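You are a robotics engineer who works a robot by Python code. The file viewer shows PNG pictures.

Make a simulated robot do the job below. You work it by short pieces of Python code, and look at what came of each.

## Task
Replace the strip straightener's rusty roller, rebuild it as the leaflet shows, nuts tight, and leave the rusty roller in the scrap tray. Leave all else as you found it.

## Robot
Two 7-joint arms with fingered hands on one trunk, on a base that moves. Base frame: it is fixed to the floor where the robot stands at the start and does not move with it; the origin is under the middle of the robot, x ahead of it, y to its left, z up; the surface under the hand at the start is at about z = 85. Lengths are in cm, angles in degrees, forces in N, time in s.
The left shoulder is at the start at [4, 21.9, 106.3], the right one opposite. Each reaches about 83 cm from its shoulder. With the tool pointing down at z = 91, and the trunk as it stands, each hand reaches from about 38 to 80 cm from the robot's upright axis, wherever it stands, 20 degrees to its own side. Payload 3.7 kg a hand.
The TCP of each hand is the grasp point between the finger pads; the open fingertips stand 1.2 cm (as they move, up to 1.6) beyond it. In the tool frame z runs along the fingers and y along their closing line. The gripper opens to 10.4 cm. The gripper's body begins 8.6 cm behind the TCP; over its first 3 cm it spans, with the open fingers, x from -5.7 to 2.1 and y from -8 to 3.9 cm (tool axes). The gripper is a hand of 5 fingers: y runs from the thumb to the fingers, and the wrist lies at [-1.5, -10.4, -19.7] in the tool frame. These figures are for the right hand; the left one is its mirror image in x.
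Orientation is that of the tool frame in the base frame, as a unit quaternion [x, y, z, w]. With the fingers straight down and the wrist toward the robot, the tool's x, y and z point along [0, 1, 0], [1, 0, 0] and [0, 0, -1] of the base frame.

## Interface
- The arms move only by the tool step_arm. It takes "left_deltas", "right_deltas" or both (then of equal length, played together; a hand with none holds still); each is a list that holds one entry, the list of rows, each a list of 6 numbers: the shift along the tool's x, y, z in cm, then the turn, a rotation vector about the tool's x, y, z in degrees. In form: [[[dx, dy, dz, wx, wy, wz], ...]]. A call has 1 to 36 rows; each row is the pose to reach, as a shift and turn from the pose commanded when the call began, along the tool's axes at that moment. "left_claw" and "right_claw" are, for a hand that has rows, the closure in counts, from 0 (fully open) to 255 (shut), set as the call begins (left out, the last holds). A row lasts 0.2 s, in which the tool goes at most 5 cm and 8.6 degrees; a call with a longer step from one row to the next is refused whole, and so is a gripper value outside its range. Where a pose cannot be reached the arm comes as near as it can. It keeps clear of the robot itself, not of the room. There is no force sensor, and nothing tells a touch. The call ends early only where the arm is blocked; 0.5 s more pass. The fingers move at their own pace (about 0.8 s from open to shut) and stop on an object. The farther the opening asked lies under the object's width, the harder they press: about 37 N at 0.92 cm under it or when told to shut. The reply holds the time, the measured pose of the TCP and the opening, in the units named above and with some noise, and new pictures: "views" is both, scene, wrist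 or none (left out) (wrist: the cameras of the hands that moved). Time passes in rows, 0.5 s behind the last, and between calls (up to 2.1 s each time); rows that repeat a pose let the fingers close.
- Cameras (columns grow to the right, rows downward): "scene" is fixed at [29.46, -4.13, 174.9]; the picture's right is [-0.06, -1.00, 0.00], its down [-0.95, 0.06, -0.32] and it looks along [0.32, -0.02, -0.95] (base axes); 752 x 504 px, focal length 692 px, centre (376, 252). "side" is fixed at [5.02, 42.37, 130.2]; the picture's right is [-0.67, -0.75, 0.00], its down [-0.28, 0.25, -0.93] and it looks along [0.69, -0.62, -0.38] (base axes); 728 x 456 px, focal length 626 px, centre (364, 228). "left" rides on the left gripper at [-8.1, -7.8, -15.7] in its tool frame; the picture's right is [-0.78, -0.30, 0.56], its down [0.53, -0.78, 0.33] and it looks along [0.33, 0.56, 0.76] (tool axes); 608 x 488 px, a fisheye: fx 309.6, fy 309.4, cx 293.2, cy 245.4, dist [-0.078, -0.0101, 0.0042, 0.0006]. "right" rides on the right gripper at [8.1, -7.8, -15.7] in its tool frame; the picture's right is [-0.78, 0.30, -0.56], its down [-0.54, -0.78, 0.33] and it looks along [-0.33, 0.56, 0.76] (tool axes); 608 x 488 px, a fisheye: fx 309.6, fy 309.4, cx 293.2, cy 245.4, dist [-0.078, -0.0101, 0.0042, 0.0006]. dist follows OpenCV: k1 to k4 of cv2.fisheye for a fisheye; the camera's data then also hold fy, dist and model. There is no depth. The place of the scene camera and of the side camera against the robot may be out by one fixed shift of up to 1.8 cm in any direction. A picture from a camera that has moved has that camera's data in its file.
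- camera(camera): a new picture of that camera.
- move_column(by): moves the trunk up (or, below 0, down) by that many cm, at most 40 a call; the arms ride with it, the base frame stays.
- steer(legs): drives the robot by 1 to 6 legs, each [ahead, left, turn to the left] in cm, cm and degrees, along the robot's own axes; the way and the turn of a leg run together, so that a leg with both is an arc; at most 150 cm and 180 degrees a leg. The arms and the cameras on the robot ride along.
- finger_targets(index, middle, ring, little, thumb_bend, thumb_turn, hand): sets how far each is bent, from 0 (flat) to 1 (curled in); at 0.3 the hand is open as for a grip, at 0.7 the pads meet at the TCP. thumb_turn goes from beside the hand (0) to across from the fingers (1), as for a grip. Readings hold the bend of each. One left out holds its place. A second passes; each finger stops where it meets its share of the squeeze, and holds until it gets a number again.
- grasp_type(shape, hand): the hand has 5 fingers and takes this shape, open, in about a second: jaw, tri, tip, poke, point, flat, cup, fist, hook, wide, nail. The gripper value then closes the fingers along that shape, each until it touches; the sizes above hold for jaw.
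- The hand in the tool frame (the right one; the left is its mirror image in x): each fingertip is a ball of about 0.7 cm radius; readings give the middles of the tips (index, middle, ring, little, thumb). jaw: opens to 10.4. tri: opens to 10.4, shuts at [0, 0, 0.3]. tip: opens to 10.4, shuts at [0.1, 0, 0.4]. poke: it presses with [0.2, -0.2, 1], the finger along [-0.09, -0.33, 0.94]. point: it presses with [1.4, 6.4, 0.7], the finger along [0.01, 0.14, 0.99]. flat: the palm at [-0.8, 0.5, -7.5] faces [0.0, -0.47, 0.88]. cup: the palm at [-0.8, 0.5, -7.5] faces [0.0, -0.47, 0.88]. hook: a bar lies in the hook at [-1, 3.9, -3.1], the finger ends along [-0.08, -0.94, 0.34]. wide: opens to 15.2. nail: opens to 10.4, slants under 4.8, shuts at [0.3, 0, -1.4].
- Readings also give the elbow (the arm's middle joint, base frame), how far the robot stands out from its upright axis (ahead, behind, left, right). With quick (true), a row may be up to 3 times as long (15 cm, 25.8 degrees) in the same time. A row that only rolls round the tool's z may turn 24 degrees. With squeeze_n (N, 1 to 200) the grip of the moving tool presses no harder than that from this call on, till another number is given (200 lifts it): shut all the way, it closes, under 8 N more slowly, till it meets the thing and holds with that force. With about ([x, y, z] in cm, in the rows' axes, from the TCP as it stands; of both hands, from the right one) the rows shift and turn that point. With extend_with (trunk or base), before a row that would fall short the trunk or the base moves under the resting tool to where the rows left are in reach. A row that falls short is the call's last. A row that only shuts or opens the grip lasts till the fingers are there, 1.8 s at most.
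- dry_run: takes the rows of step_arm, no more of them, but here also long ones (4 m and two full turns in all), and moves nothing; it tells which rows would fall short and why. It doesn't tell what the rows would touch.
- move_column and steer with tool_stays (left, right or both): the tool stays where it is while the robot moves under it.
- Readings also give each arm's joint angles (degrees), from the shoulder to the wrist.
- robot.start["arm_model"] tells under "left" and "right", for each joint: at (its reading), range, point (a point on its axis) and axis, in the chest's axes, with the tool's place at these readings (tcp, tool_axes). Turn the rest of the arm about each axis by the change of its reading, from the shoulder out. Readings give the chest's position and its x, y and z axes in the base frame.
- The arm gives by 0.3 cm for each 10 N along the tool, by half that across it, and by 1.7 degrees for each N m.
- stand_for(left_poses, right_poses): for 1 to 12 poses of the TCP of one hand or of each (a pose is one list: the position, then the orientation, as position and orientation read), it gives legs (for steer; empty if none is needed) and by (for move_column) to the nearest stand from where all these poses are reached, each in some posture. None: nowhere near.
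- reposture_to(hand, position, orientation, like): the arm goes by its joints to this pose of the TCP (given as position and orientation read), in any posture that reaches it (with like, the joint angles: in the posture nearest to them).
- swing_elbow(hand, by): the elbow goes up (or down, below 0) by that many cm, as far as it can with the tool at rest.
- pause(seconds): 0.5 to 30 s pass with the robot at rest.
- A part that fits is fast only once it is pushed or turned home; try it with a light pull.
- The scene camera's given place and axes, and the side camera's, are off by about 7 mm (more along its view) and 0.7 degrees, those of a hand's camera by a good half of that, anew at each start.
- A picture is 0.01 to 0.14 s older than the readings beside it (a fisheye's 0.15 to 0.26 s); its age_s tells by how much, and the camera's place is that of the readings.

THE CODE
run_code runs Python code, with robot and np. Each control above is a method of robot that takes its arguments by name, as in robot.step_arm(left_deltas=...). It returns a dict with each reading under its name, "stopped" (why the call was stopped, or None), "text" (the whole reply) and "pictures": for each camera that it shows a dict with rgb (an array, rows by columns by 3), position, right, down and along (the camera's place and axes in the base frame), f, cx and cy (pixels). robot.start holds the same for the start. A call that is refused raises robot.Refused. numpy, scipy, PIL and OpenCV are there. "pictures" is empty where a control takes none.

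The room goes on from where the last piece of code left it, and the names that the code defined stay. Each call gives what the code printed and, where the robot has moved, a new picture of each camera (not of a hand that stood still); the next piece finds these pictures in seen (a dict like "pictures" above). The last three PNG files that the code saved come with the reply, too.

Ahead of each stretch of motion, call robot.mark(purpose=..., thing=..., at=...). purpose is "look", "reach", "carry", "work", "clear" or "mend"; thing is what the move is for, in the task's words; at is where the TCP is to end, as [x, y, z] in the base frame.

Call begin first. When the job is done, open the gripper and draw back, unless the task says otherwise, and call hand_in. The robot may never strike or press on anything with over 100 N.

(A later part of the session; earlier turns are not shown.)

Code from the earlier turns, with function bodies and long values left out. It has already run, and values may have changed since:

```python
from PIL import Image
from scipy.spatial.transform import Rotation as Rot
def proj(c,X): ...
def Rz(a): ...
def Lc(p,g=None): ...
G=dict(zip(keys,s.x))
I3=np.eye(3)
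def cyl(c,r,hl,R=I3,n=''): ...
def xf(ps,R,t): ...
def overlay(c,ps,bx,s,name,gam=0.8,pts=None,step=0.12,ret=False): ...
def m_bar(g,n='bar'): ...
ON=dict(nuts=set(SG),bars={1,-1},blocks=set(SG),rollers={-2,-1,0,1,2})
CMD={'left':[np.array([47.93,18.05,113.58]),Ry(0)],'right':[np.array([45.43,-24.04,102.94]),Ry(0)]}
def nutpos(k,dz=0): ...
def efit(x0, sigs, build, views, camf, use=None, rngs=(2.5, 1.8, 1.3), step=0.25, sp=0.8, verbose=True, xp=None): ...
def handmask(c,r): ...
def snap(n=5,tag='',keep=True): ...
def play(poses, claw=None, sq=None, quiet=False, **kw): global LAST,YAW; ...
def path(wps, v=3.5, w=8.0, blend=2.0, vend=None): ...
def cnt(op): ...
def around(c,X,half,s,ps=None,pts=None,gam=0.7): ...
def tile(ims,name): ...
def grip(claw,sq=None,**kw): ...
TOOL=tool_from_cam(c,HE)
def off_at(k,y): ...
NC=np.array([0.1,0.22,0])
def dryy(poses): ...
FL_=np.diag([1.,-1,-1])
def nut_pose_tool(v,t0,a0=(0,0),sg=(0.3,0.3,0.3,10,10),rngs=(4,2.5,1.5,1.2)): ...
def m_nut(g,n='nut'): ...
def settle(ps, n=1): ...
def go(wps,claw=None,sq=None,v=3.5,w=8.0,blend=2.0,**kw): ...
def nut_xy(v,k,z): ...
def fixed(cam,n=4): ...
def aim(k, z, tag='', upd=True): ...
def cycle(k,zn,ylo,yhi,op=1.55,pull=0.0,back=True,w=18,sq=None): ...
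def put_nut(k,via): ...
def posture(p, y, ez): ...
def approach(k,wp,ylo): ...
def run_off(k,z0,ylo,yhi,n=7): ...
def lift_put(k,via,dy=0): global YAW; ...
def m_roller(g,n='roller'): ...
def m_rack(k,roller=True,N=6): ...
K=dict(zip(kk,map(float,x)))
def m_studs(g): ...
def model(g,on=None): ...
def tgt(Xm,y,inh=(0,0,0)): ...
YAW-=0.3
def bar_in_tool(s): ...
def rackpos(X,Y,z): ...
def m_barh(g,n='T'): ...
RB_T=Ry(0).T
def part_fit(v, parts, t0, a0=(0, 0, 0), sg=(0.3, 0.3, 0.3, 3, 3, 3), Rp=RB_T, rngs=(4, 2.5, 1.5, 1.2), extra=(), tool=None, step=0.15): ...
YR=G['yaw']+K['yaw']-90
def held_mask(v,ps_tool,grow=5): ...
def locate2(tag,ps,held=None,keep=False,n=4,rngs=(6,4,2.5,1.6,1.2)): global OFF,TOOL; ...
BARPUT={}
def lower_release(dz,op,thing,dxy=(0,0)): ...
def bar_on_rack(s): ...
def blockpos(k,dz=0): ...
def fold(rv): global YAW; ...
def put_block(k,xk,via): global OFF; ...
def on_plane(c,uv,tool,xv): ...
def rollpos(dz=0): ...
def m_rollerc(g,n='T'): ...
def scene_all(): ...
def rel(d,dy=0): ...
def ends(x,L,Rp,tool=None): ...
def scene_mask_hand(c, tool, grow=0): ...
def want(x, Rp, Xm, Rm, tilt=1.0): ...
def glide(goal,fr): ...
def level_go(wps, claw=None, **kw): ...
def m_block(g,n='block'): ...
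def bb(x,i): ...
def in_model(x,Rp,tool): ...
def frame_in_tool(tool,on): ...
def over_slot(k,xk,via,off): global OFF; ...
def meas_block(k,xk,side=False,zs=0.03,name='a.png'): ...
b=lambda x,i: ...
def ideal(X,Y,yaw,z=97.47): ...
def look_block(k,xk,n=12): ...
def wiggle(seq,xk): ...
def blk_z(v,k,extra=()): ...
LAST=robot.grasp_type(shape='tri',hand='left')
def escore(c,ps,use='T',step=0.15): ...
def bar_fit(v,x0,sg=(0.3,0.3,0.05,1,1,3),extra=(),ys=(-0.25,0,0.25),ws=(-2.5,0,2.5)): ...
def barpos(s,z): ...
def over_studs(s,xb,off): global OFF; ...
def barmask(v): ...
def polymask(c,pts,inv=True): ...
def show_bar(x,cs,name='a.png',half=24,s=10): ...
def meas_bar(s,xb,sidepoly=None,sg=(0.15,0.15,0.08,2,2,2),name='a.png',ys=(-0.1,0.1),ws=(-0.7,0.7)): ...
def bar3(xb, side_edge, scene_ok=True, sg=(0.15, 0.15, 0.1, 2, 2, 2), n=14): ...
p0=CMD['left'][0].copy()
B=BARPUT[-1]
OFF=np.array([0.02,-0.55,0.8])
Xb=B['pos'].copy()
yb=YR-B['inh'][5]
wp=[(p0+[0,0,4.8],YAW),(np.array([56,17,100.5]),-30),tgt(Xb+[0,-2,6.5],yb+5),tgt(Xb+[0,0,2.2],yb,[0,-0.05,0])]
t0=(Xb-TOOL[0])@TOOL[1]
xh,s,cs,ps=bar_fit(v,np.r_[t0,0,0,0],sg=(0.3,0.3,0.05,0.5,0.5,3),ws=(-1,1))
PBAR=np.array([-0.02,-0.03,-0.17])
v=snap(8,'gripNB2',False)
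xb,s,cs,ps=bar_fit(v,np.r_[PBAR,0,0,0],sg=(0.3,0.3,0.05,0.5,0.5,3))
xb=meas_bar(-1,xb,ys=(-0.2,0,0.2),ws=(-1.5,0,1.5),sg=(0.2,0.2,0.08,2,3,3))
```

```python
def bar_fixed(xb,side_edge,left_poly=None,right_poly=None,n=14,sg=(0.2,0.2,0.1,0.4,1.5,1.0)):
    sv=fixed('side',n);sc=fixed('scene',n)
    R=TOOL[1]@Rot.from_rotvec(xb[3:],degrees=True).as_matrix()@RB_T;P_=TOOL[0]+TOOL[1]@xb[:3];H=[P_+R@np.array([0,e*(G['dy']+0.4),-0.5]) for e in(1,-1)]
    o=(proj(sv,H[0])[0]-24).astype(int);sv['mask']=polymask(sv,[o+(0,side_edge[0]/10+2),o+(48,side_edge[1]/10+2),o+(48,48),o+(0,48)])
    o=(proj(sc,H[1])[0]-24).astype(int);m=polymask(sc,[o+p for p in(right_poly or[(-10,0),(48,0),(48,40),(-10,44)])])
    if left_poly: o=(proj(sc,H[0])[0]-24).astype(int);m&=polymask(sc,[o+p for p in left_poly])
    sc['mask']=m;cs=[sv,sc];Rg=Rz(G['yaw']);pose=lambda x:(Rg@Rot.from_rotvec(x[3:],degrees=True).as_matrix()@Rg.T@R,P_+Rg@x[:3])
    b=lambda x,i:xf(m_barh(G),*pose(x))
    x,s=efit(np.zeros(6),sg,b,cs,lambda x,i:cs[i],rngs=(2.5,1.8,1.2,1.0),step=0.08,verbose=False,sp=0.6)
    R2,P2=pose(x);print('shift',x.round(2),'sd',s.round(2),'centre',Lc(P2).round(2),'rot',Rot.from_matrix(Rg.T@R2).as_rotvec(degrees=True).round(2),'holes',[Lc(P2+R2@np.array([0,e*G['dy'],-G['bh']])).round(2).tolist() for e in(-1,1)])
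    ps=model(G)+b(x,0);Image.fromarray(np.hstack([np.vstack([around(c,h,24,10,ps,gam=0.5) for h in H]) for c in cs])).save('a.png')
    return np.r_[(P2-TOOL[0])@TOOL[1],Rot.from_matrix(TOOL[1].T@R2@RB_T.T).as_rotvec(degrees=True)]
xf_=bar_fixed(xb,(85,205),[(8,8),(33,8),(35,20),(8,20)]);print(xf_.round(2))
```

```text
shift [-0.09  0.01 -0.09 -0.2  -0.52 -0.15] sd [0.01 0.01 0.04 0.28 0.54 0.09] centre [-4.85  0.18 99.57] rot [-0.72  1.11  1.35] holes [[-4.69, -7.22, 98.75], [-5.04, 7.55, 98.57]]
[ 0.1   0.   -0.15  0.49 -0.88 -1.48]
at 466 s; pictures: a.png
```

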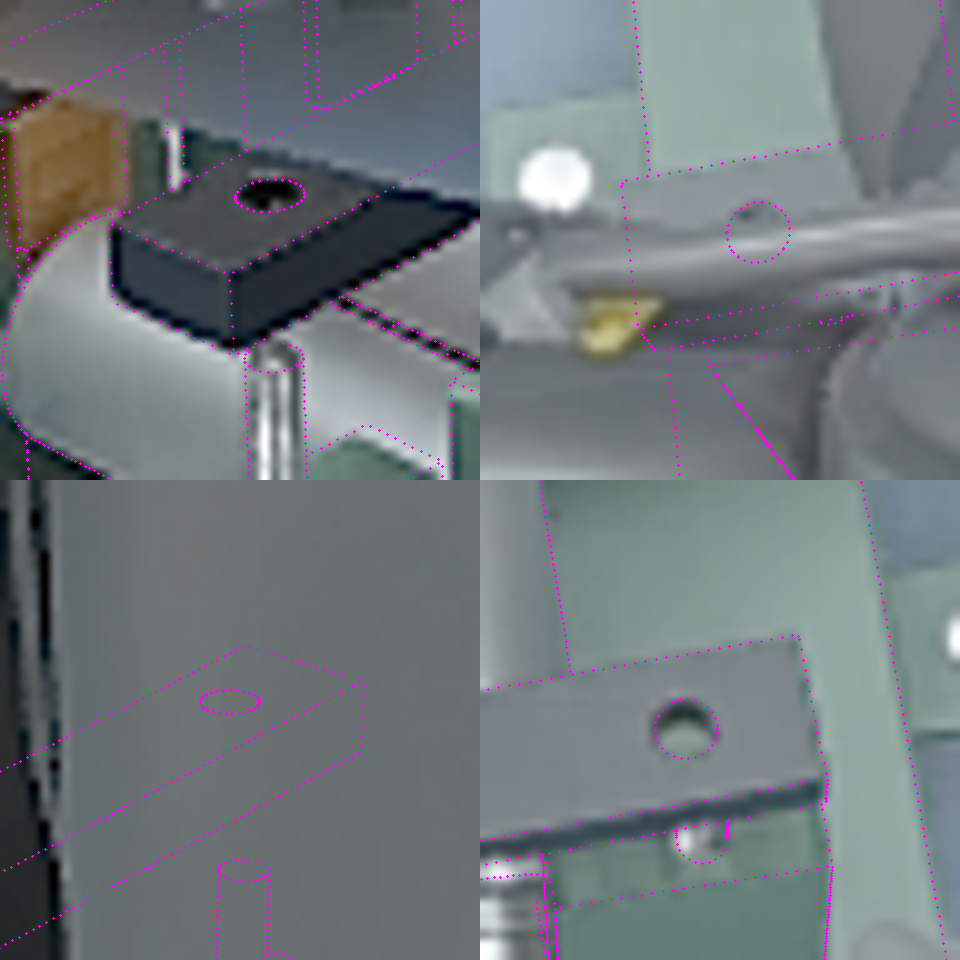

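```python
xb=xf_
goal,rv=want(xb,RB_T,barpos(-1,97.55+0.25+G['bh']),Rz(G['yaw']),tilt=0.8);print(goal[0]-CMD['left'][0],rv)
r=play(glide(goal,(0.3,0.7,0.93,0.99,1.0)))
x1=meas_bar(-1,xb,name='b.png')
xf_=bar_fixed(x1,(60,180),[(8,8),(33,8),(35,20),(8,20)]);print(xf_.round(2))
```

```text
[ 0.05235481 -0.17062509 -0.86092932] [ 0.65827974 -0.82879342 -1.35109311]
t 467.4 stop None pos [51.1, 1.28, 97.9] err [-0.04  0.22  0.04] rot [0.19 0.06 0.06] yaw 4.1 open 1.52
bar tool [51.06  1.23 98.55] OFF [-0.08  0.17  0.69] rot [-0.04  0.54 -0.02] -read [-0.04 -0.05  0.65] sd 0.042
bar [ 0.1   0.1  -0.22  1.15 -0.83 -1.58] sd [0.01 0.02 0.04 0.53 0.29 0.15] score 2.02
  model (array([-4.68,  0.1 , 98.77]), array([-0.2,  0.8, -0.1])) holes below [[-4.7, -7.28, 97.9], [-4.68, 7.48, 97.84]]
shift [-0.03 -0.08 -0.07  0.07 -0.88 -0.01] sd [0.01 0.01 0.04 0.28 0.53 0.09] centre [-4.71e+00  2.00e-02  9.87e+01] rot [-0.17 -0.06 -0.1 ] holes [[-4.72, -7.36, 97.82], [-4.69, 7.4, 97.77]]
[ 0.01  0.07 -0.15  0.28 -0.75 -1.58]
at 467 s; pictures: scene, left, side, b.png, a.png
```

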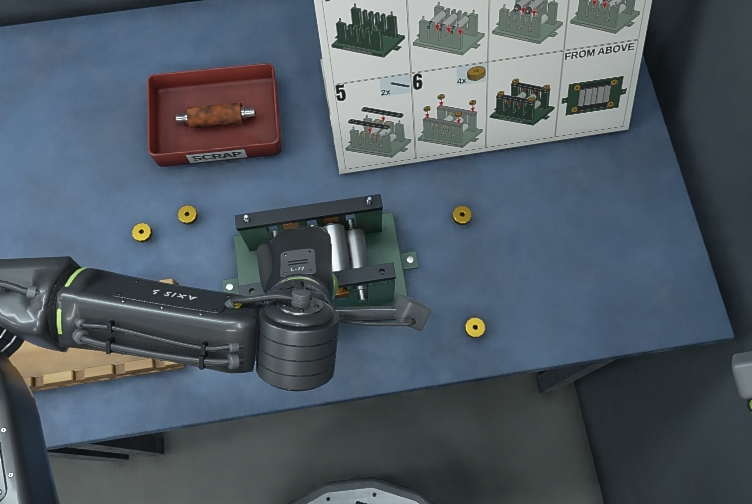

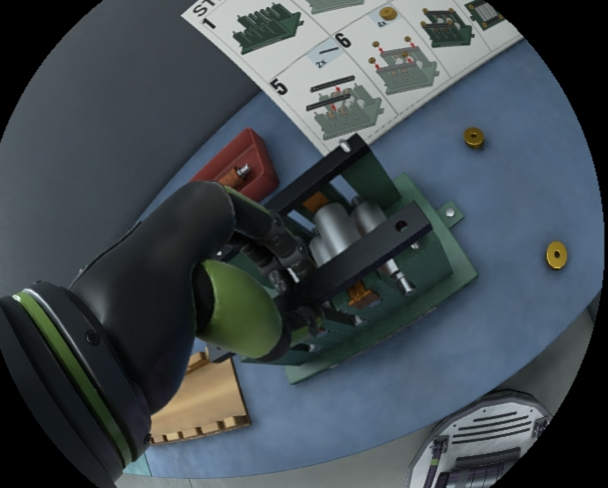

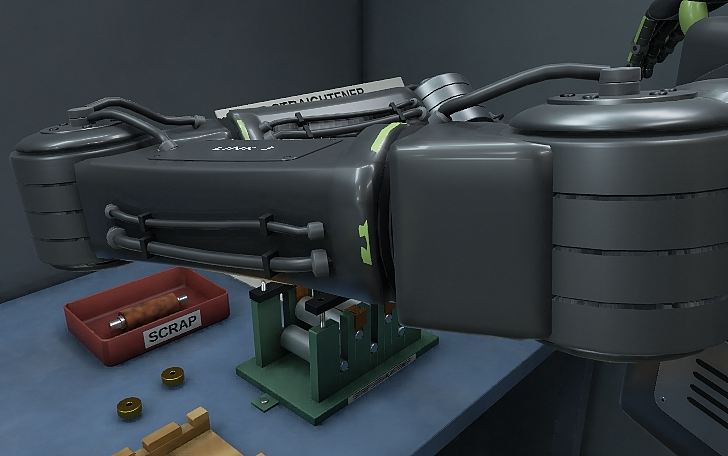

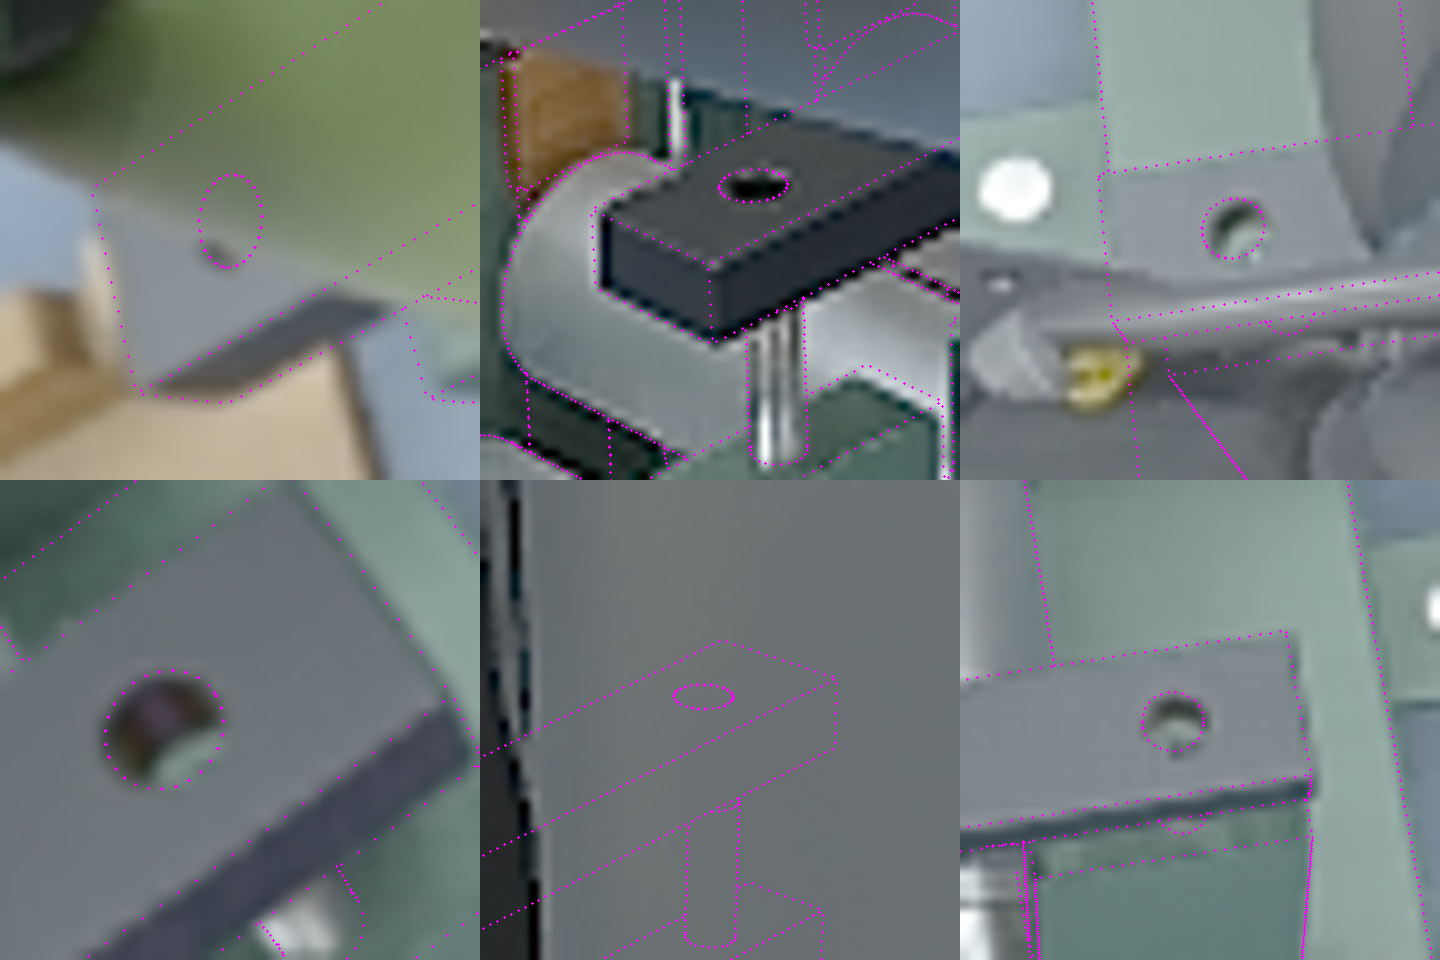

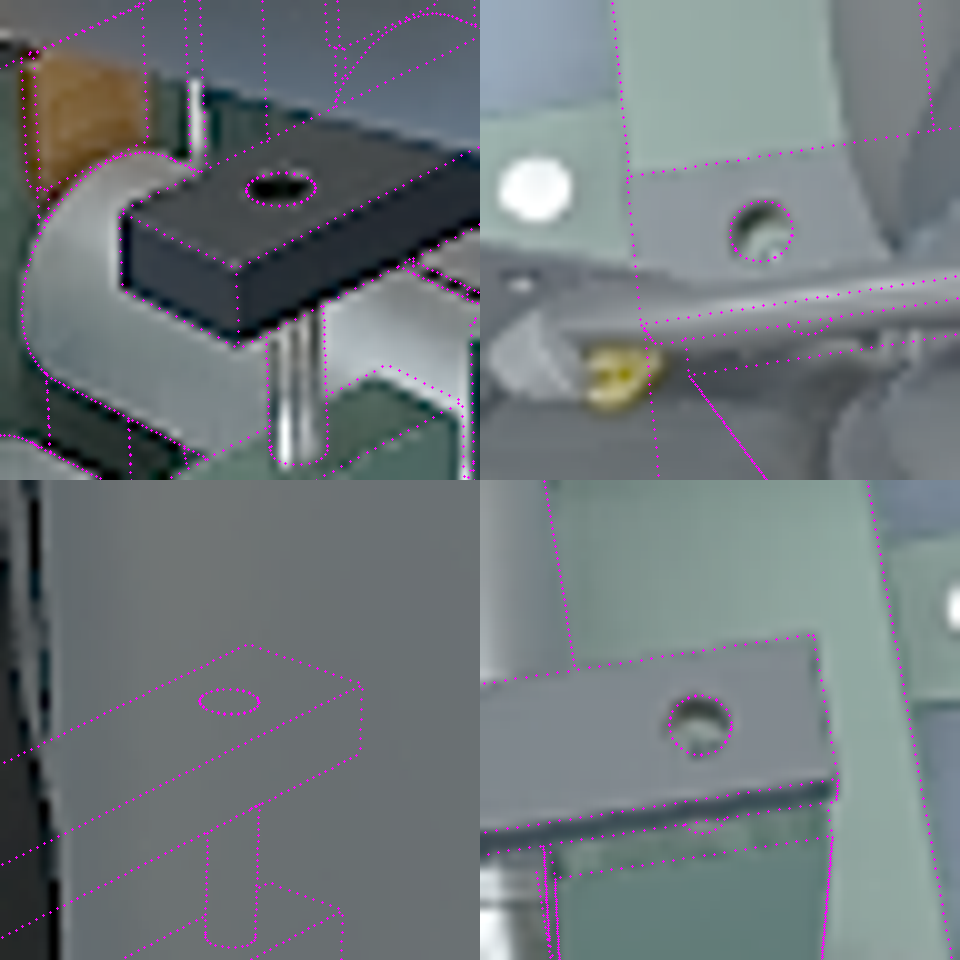

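```python
xb=xf_
r=wiggle([(-0.06,-0.01,-0.04,0.05),(-0.11,-0.02,-0.1,0.1),(-0.115,-0.02,-0.12,0.1)],xb)
v=locate2('bar',model(G),xf(m_bar(G),RB_T,xb[:3]),n=6)
xf_=bar_fixed(xb,(60,180),[(8,8),(33,8),(35,24),(8,24)]);print(xf_.round(2))
```

```text
t 468.2 stop None pos [51.04, 1.17, 97.82] err [0.01 0.14 0.08] rot [ 0.19  0.06 -0.04] yaw 4.2 open 1.52
bar tool [51.06  1.21 98.5 ] OFF [0.04 0.19 0.76] rot [-0.05  0.6  -0.12] -read [0.02 0.04 0.68] sd 0.041
shift [-0.1   0.04 -0.07 -0.15  0.52 -0.11] sd [0.01 0.01 0.04 0.27 0.51 0.09] centre [-4.810e+00  4.000e-02  9.858e+01] rot [-0.32  0.51 -0.21] holes [[-4.84, -7.35, 97.71], [-4.79, 7.42, 97.63]]
[ 0.05 -0.03 -0.09  0.79 -0.91 -1.47]
at 468 s; pictures: scene, side, a.png
```

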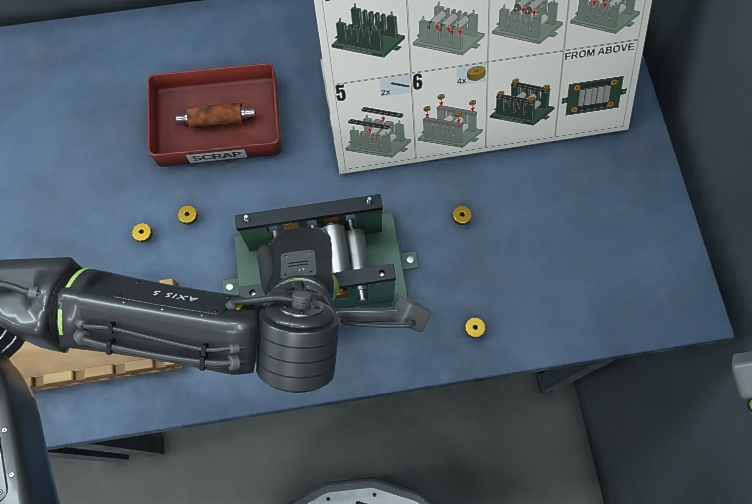

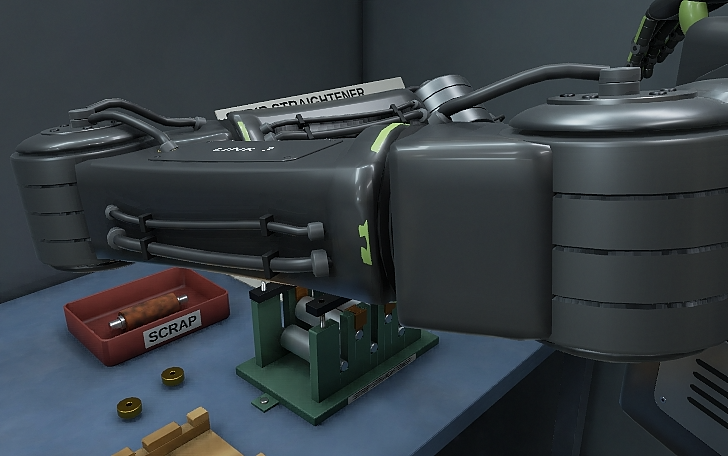

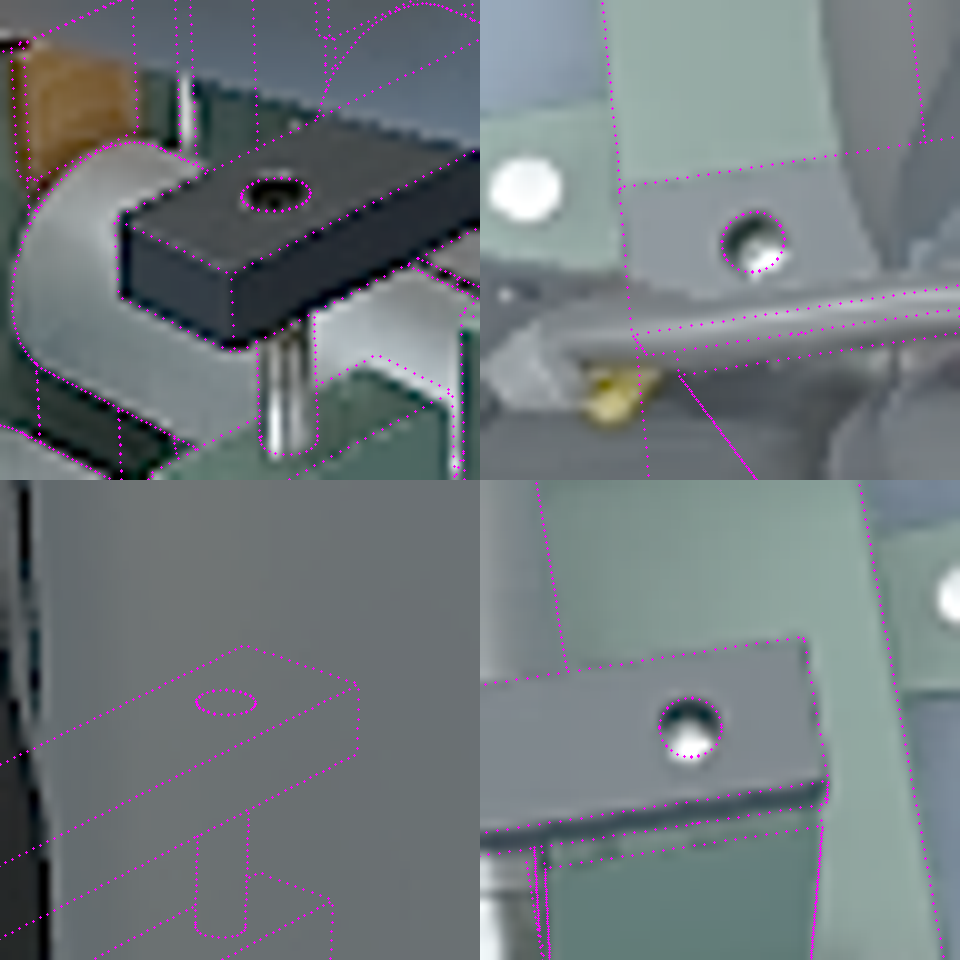

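```python
xb=xf_
r=wiggle([(0,-0.01,-0.12,0.05),(0,-0.02,-0.26,0.1),(0,-0.03,-0.4,0.1),(0,-0.03,-0.55,0.1),(0,-0.03,-0.68,0.1),(0,-0.03,-0.7,0.1)],xb)
v=locate2('bar',model(G),xf(m_bar(G),RB_T,xb[:3]),n=6)
xf_=bar_fixed(xb,(40,160),[(8,8),(33,8),(35,24),(8,24)]);print(xf_.round(2))
```

```text
t 469.6 stop None pos [50.96, 1.15, 97.1] err [-0.07  0.15  0.06] rot [ 0.19  0.06 -0.14] yaw 4.3 open 1.51
bar tool [51.02  1.19 97.75] OFF [-0.01  0.19  0.71] rot [ 0.01  0.4  -0.2 ] -read [0.06 0.04 0.65] sd 0.054
shift [ 0.05  0.06  0.07  0.18 -0.17  0.17] sd [0.01 0.01 0.04 0.27 0.5  0.09] centre [-4.80e+00  7.00e-02  9.79e+01] rot [-0.11  0.14 -0.01] holes [[-4.8, -7.31, 97.01], [-4.8, 7.45, 96.98]]
[ 0.11  0.02 -0.15  0.62 -0.73 -1.64]
at 470 s; pictures: scene, left, side, a.png
```

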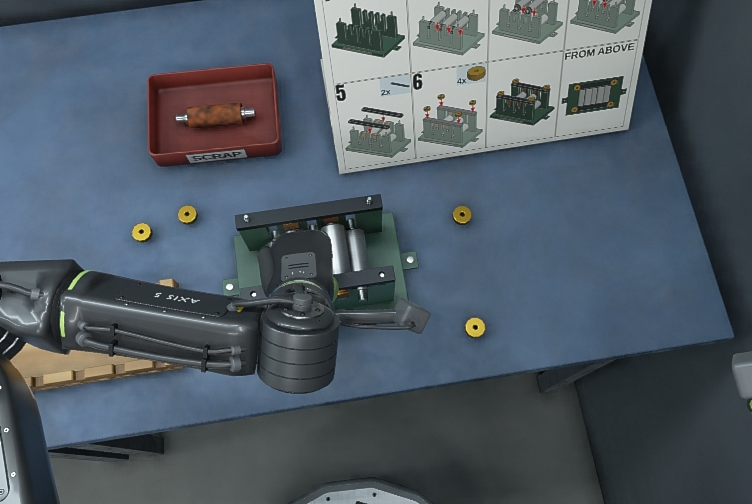

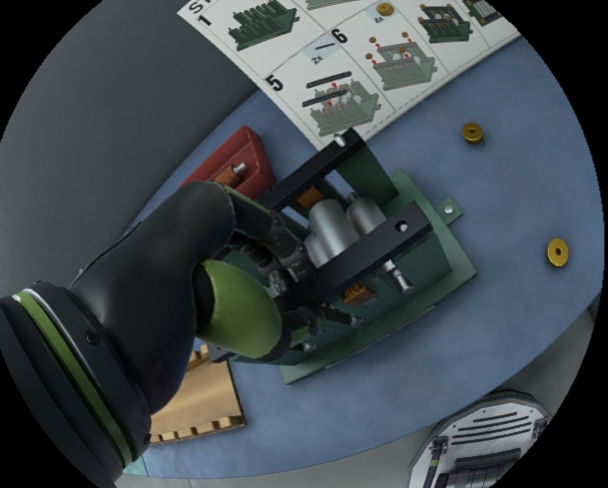

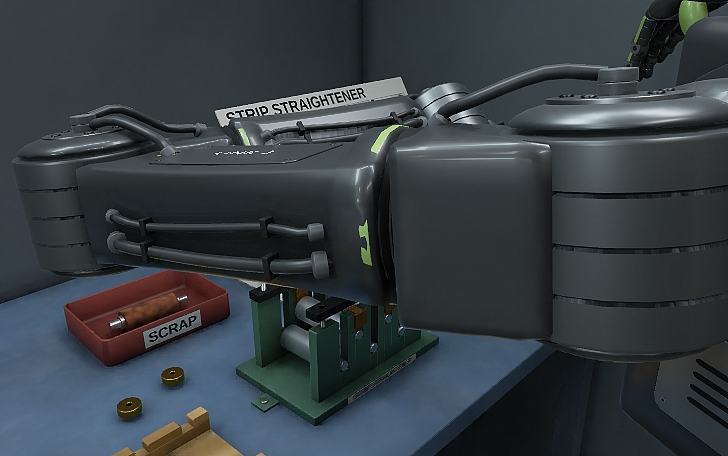

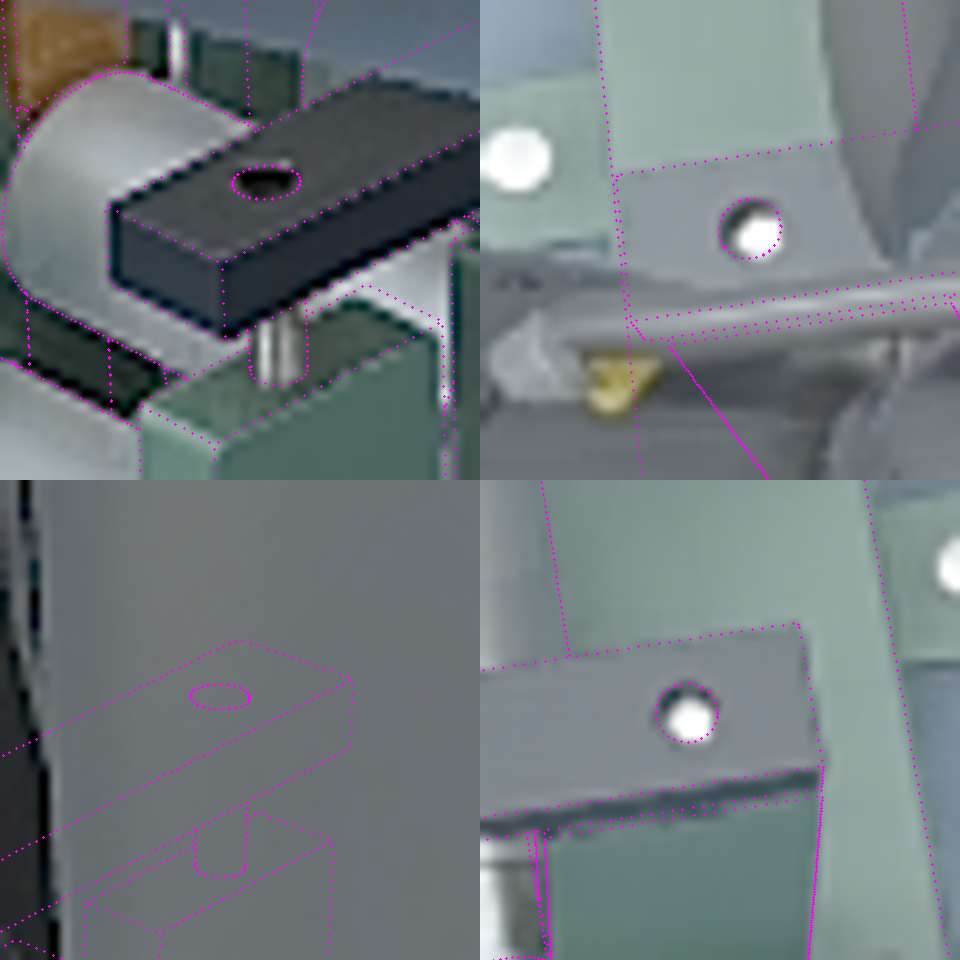

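```python
xb=xf_
r=wiggle([(0,-0.03,-0.2,0),(0,-0.05,-0.55,0),(0,-0.06,-0.9,0),(0,-0.06,-1.2,0),(0,-0.06,-1.35,0),(0,-0.06,-1.38,0)],xb)
v=locate2('bar',model(G),xf(m_bar(G),RB_T,xb[:3]),n=6)
xf_=bar_fixed(xb,(20,140),[(8,8),(33,8),(35,24),(8,24)]);print(xf_.round(2))
zc=(TOOL[0]+TOOL[1]@xf_[:3])[2]
if zc<96.7:
    robot.mark(purpose='clear',thing='near bar',at=[float(a) for a in CMD['left'][0]+[0,0,5]])
    r=grip(cnt(4.0));ON['bars']=set(ON['bars'])|{-1}
```

```text
t 471.3 stop None pos [50.77, 1.08, 95.85] err [-0.27  0.14  0.19] rot [ 0.11 -0.03 -0.14] yaw 4.3 open 1.38
bar tool [50.98  1.1  96.42] OFF [-0.06  0.16  0.76] rot [-0.1   0.25 -0.15] -read [0.21 0.02 0.57] sd 0.057
shift [-0.02 -0.04  0.    0.    0.07 -0.23] sd [0.01 0.01 0.04 0.28 0.51 0.09] centre [-4.870e+00 -5.000e-02  9.657e+01] rot [-0.23  0.06 -0.2 ] holes [[-4.9, -7.44, 95.69], [-4.84, 7.33, 95.64]]
[ 0.06  0.   -0.15  0.69 -0.73 -1.41]
t 472.8 stop None pos [50.87, 1.05, 95.69] err [-0.17  0.11  0.03] rot [ 0.19  0.06 -0.14] yaw 4.3 open 4.05
   tips [[-0.88, 2.73, 0.39], [0.83, 2.75, 0.44], [-0.04, -2.79, 0.23]]
at 473 s; pictures: scene, left, side, a.png
```

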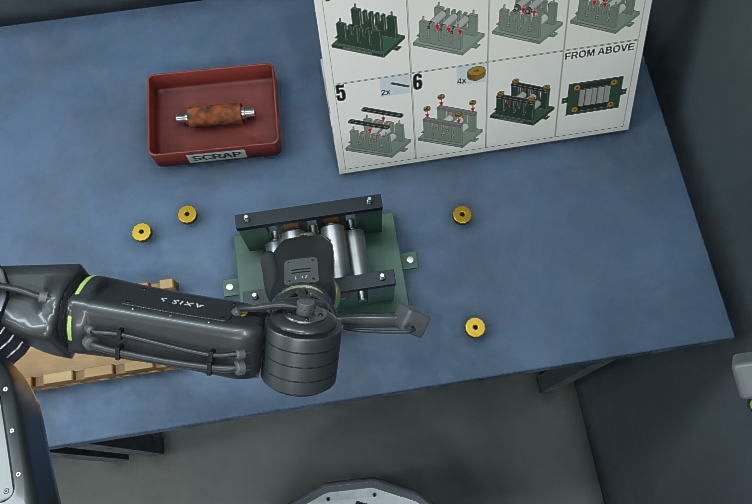

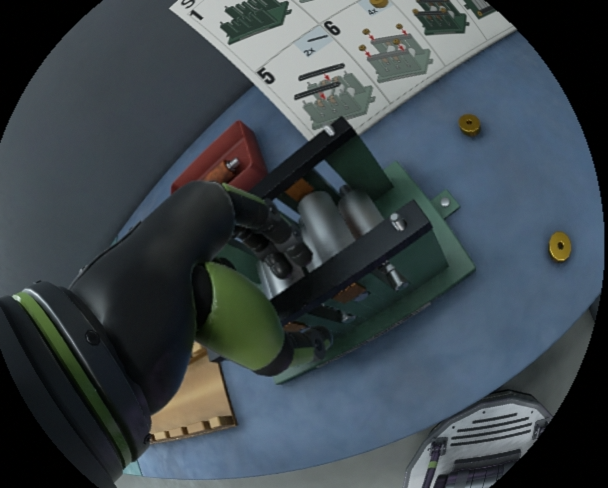

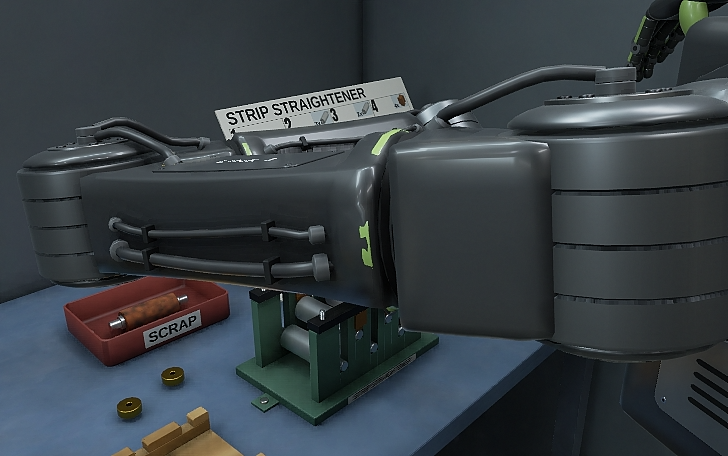

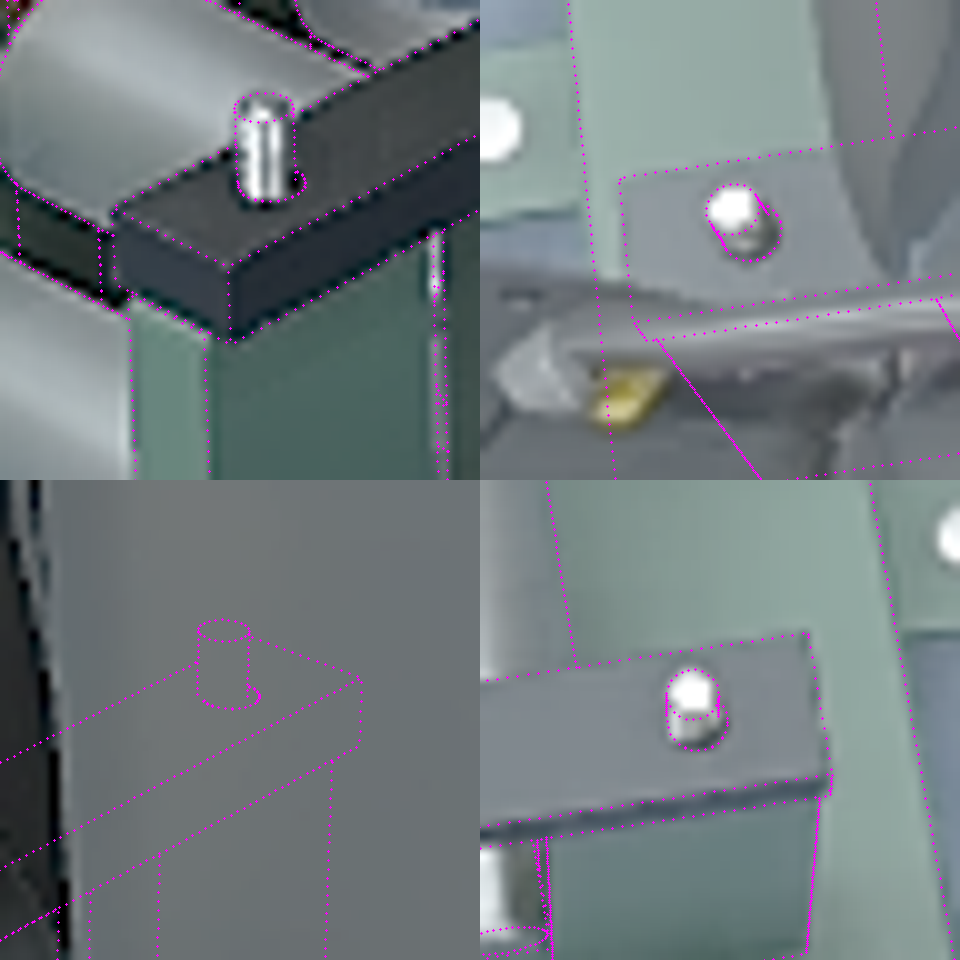

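```python
sc=fixed('scene',10);BN={}
for k,g in dict(NR=(47.43,-18.0),FR=(63,-18),FL=(65,19.5),NL=(62.6,25.2)).items():
    if k in('NR','FR'):
        x,s=efit(np.zeros(2),(0.5,0.5),lambda x,i:xf(m_nut(G,'T'),I3,np.r_[np.array(g)+x,86.92]),[sc],lambda x,i:sc,rngs=(4,2.5,1.5),step=0.12,verbose=False);BN[k]=np.r_[np.array(g)+x,86.92]
    else: BN[k]=np.r_[g,86.92]
print(BN)
def sight_bench():
    v=snap(8,'n',False);z=LAST['left_position'][2]+0.55-86.92;best=None
    for d in((0,0),(0.3,0),(-0.3,0),(0,0.3),(0,-0.3)):
        x,s,c,ps=nut_pose_tool(v,np.r_[NC[:2]+d,z],sg=(0.3,0.3,0.02,0.4,0.4));e=escore(c,ps)
        if best is None or e>best[0]: best=(e,x,c,ps)
    e,x,c,ps=best;xz=nut_pose_tool(v,x[:3],sg=(0.3,0.3,0.5,0.4,0.4),rngs=(1.5,1.2,1.0))[0]
    print('nut in tool',x.round(2),'free z',xz.round(2),round(e,2));tile([around(c,x[:3],42,7,ps),around(c,x[:3],42,7)],'a.png');return x
def to_bench_nut(k,yaw,off,via):
    global OFF
    OFF=np.array(off);p0=CMD['left'][0].copy()
    robot.mark(purpose='reach',thing='nut',at=[float(a) for a in tgt(BN[k],yaw,NC)[0]])
    wp=[(np.r_[p0[:2],100.5],YAW)]+via+[tgt(BN[k]+[0,0,6],yaw,NC),tgt(BN[k]+[0,0,2.0],yaw,NC)]
    t=dryy(wp+[tgt(BN[k],yaw,NC)]);assert 'every' in t,t
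    r=level_go(wp,v=4,w=8.3,blend=2.0);print(r['left_elbow'])
    return sight_bench()
xh=to_bench_nut('NR',25,[-0.15,0.3,0.6],[(np.array([48.5,-14,99.5]),18)])
```

```text
{'NR': array([ 47.33903685, -17.82825991,  86.92      ]), 'FR': array([ 62.82855967, -17.62734761,  86.92      ]), 'FL': array([65.  , 19.5 , 86.92]), 'NL': array([62.6 , 25.2 , 86.92])}
t 475.5 stop None pos [47.23, -18.19, 88.29] err [-0.1   0.12 -0.03] rot [0.22 0.13 0.16] yaw 25.0 open 4.04
[43.9, 6.59, 115.72]
nut in tool [ 0.05  0.18  1.93 -0.    0.15] free z [ 0.11  0.23  2.06 -0.15  0.23] 2.27
at 476 s; pictures: scene, left, side, a.png
```

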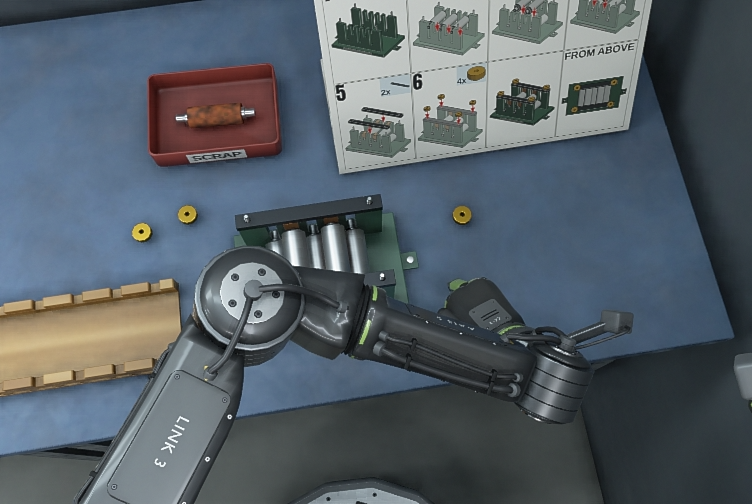

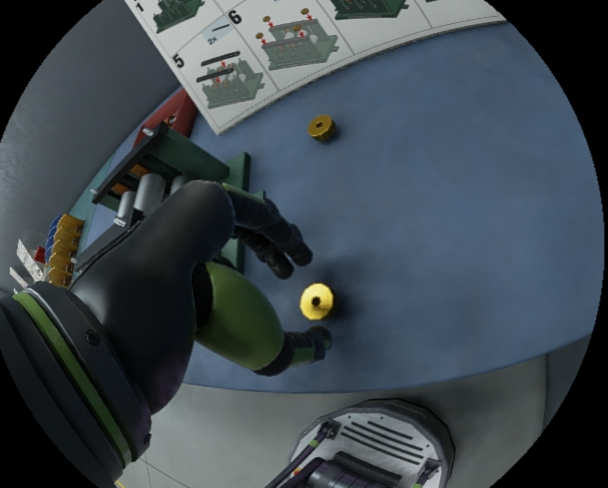

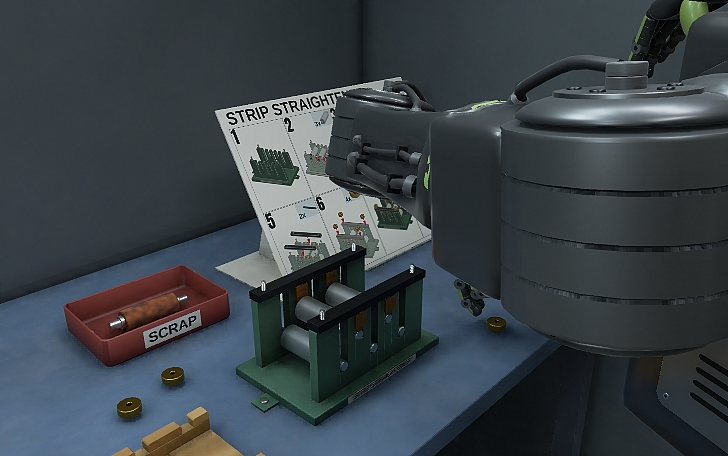

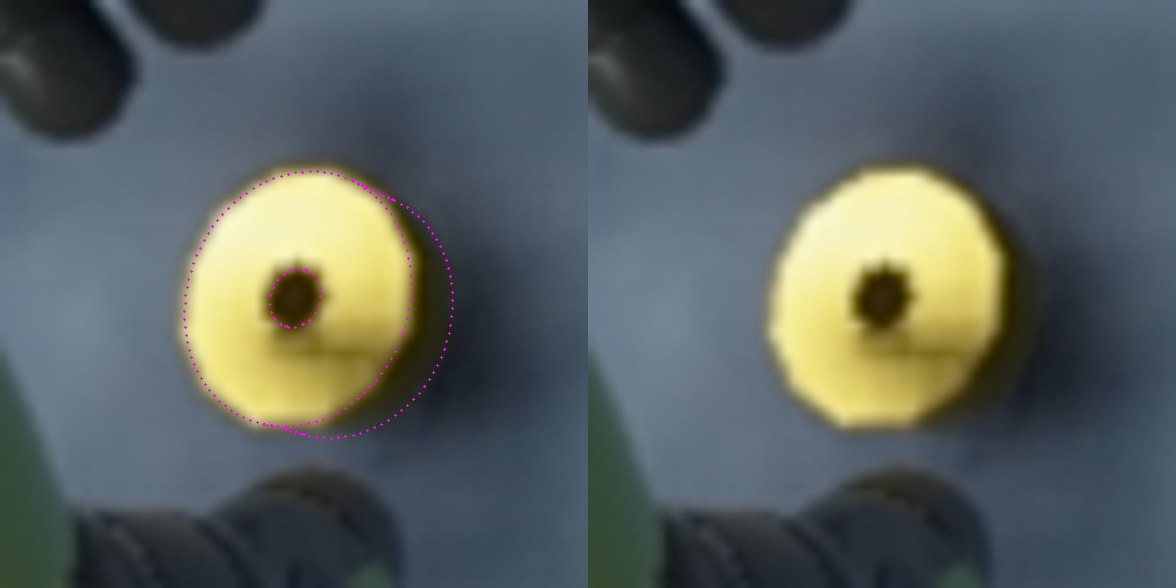

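```python
def take_nut(xh,op=1.65):
    r=go([rel(xh[:3]-np.r_[NC[:2],-0.1])],v=1.2)
    r=grip(cnt(op));z=r['left_position'][2]+0.55-86.92
    return held_nut(np.r_[NC[:2],z,0,0],zs=0.03)
def held_nut(x0,zs=0.03,v=None,name='a.png'):
    v=v or snap(10,'n',False);best=None
    for d in((0,0),(0.2,0),(-0.2,0),(0,0.2),(0,-0.2)):
        x,s,c,ps=nut_pose_tool(v,x0[:3]+np.r_[d,0],x0[3:5],sg=(0.3,0.3,zs,6,6),rngs=(3,2,1.5,1.2));e=escore(c,ps)
        if best is None or e>best[0]: best=(e,x,s,c,ps)
    e,x,s,c,ps=best;xz=nut_pose_tool(v,x[:3],x[3:],sg=(0.3,0.3,0.5,6,6),rngs=(1.5,1.2,1.0))[0]
    print('held nut',x.round(2),'sd',s.round(2),'free z',xz.round(2),round(e,2));tile([around(c,x[:3],36,8,ps),around(c,x[:3],36,8)],name);return x
xn=take_nut(xh)
```

```text
t 476.8 stop None pos [47.3, -18.38, 86.5] err [-0.01 -0.01  0.21] rot [0.32 0.07 0.16] yaw 25.0 open 4.04
t 478.1 stop None pos [47.26, -18.4, 86.45] err [-0.05 -0.03  0.16] rot [0.22 0.13 0.16] yaw 25.0 open 1.95
   tips [[-0.99, 1.5, 0.22], [0.91, 1.81, 0.3], [-0.08, -1.55, 0.25]]
held nut [ 0.31  0.49  0.08 -1.36 -1.66] sd [0.02 0.02 0.03 1.78 0.76] free z [ 0.2   0.4  -0.13  0.47 -2.05] 2.19
at 478 s; pictures: scene, left, side, a.png
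```

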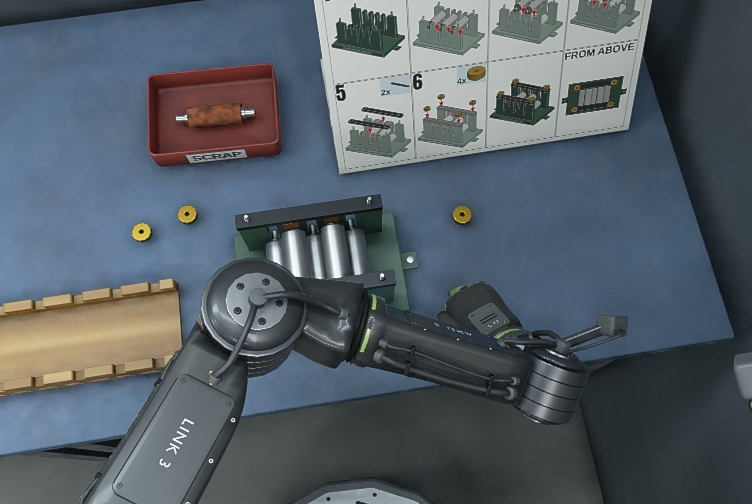

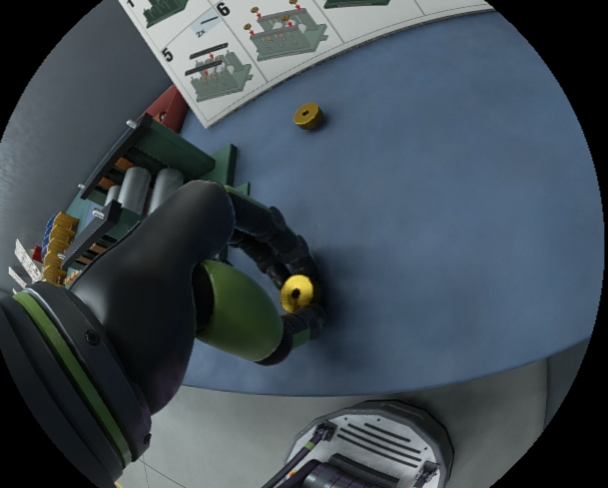

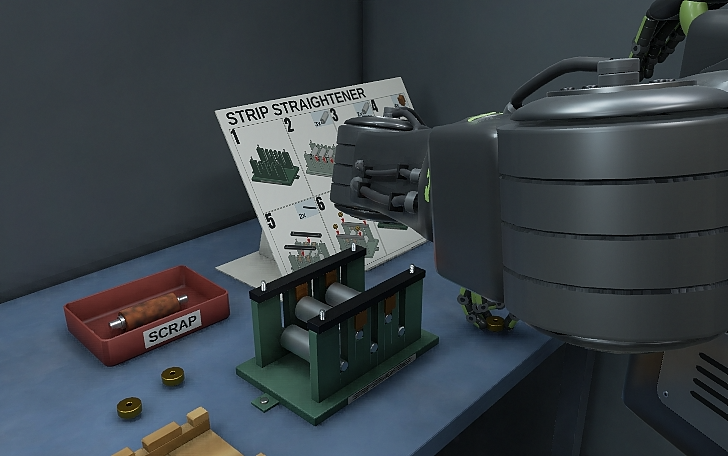

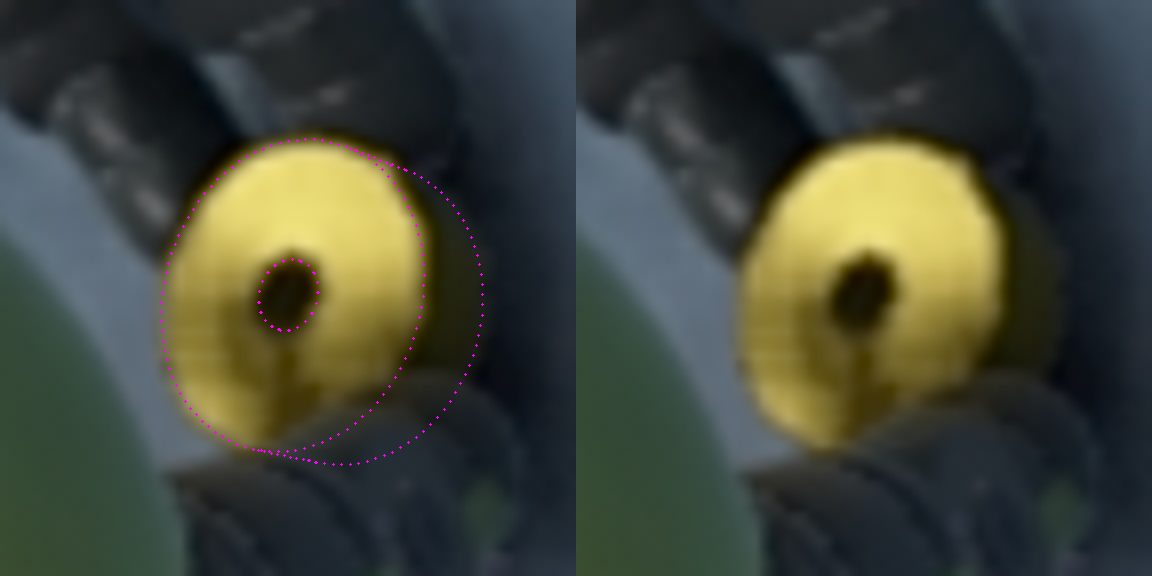

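```python
YHI=dict(NR=80,FR=90,FL=100,NL=85);YLO=dict(NR=-125,FR=-125,FL=-115,NL=-130)
def studpos(k,z): return np.r_[nutpos(k)[:2],z]
def m_studtop(k): return xf([cyl((0,0,-0.002),0.23,0.002,n='S')],I3,studpos(k,97.55))
def over_stud(k,xn,via,z=100.9):
    global OFF
    OFF=off_at(k,YHI[k])-[0,0,0.1];p0=CMD['left'][0].copy()
    robot.mark(purpose='carry',thing='nut',at=[float(a) for a in tgt(studpos(k,98.35),YHI[k],xn[:3])[0]])
    wp=[(p0+[0,0,5],YAW+2)]+via+[tgt(studpos(k,z+1.0),YHI[k]-3,xn[:3]),tgt(studpos(k,z),YHI[k],xn[:3])]
    t=dryy(wp+[tgt(studpos(k,98.2),YHI[k],xn[:3])]);assert 'every' in t,t
    r=play([(p0+[0,0,0.3],YAW)]+settle(path(wp,v=3.5,w=8,blend=2.0)));print(r['left_elbow'],r['left_fingertips'])
def nut_R(x): return Rot.from_rotvec([x[3],x[4],0],degrees=True).as_matrix()@FL_
def nut_model(x):
    R=TOOL[1]@nut_R(x);P_=TOOL[0]+TOOL[1]@x[:3];return P_,R
def meas_nut(k,xn,zs=0.03,n=10):
    v=locate2('nut',model(G),xf(m_nut(G),nut_R(xn),xn[:3]),n=n)
    x=held_nut(xn,zs,v);P_,R=nut_model(x);Rg=Rz(G['yaw']).T;s0=studpos(k,0)
    print('  top',(Rg@(P_-s0)).round(2),'bottom',(Rg@(P_-R[:,2]*G['nh']-s0)).round(2),'axis',(Rg@R[:,2]).round(3))
    ps=model(G)+xf(m_nut(G,'T'),R,P_)+m_studtop(k);sv=fixed('side',n);X=studpos(k,(P_[2]+97)/2)
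    tile([around(v['fit'],X,40,7,ps),around(v['fit'],X,40,7),around(sv,X,28,10,ps,gam=0.5)],'a.png')
    return x,v,sv
xn=np.array([0.28,0.46,0.03,0,-1.7])
over_stud('NR',xn,[(np.array([48.5,-14.5,100.5]),50)])
xn,v,sv=meas_nut('NR',xn)
```

```text
t 481.1 stop None pos [51.92, -6.5, 100.54] err [-0.24  0.17  0.13] rot [ 0.1  -0.12  0.13] yaw 80.0 open 2.15
[44.33, 10.98, 130.28] [[-0.86, 1.47, 0.27], [0.97, 1.81, 0.42], [2.48, -0.46, -6.59], [3.78, -0.63, -6.99], [-0.02, -1.59, 0.19]]
nut tool [ 52.01  -6.48 101.02] OFF [-0.15  0.19  0.61] rot [ 0.15  0.09 -0.  ] -read [0.09 0.02 0.48] sd 0.041
held nut [ 0.38  0.26  0.04 -5.14 -4.55] sd [0.02 0.02 0.03 1.9  1.  ] free z [ 0.48  0.35  0.23 -6.52 -3.44] 1.98
  top [-8.0000e-02 -2.0000e-02  1.0098e+02] bottom [5.000e-02 7.000e-02 9.965e+01] axis [-0.099 -0.067  0.993]
at 481 s; pictures: scene, left, side, a.png
```

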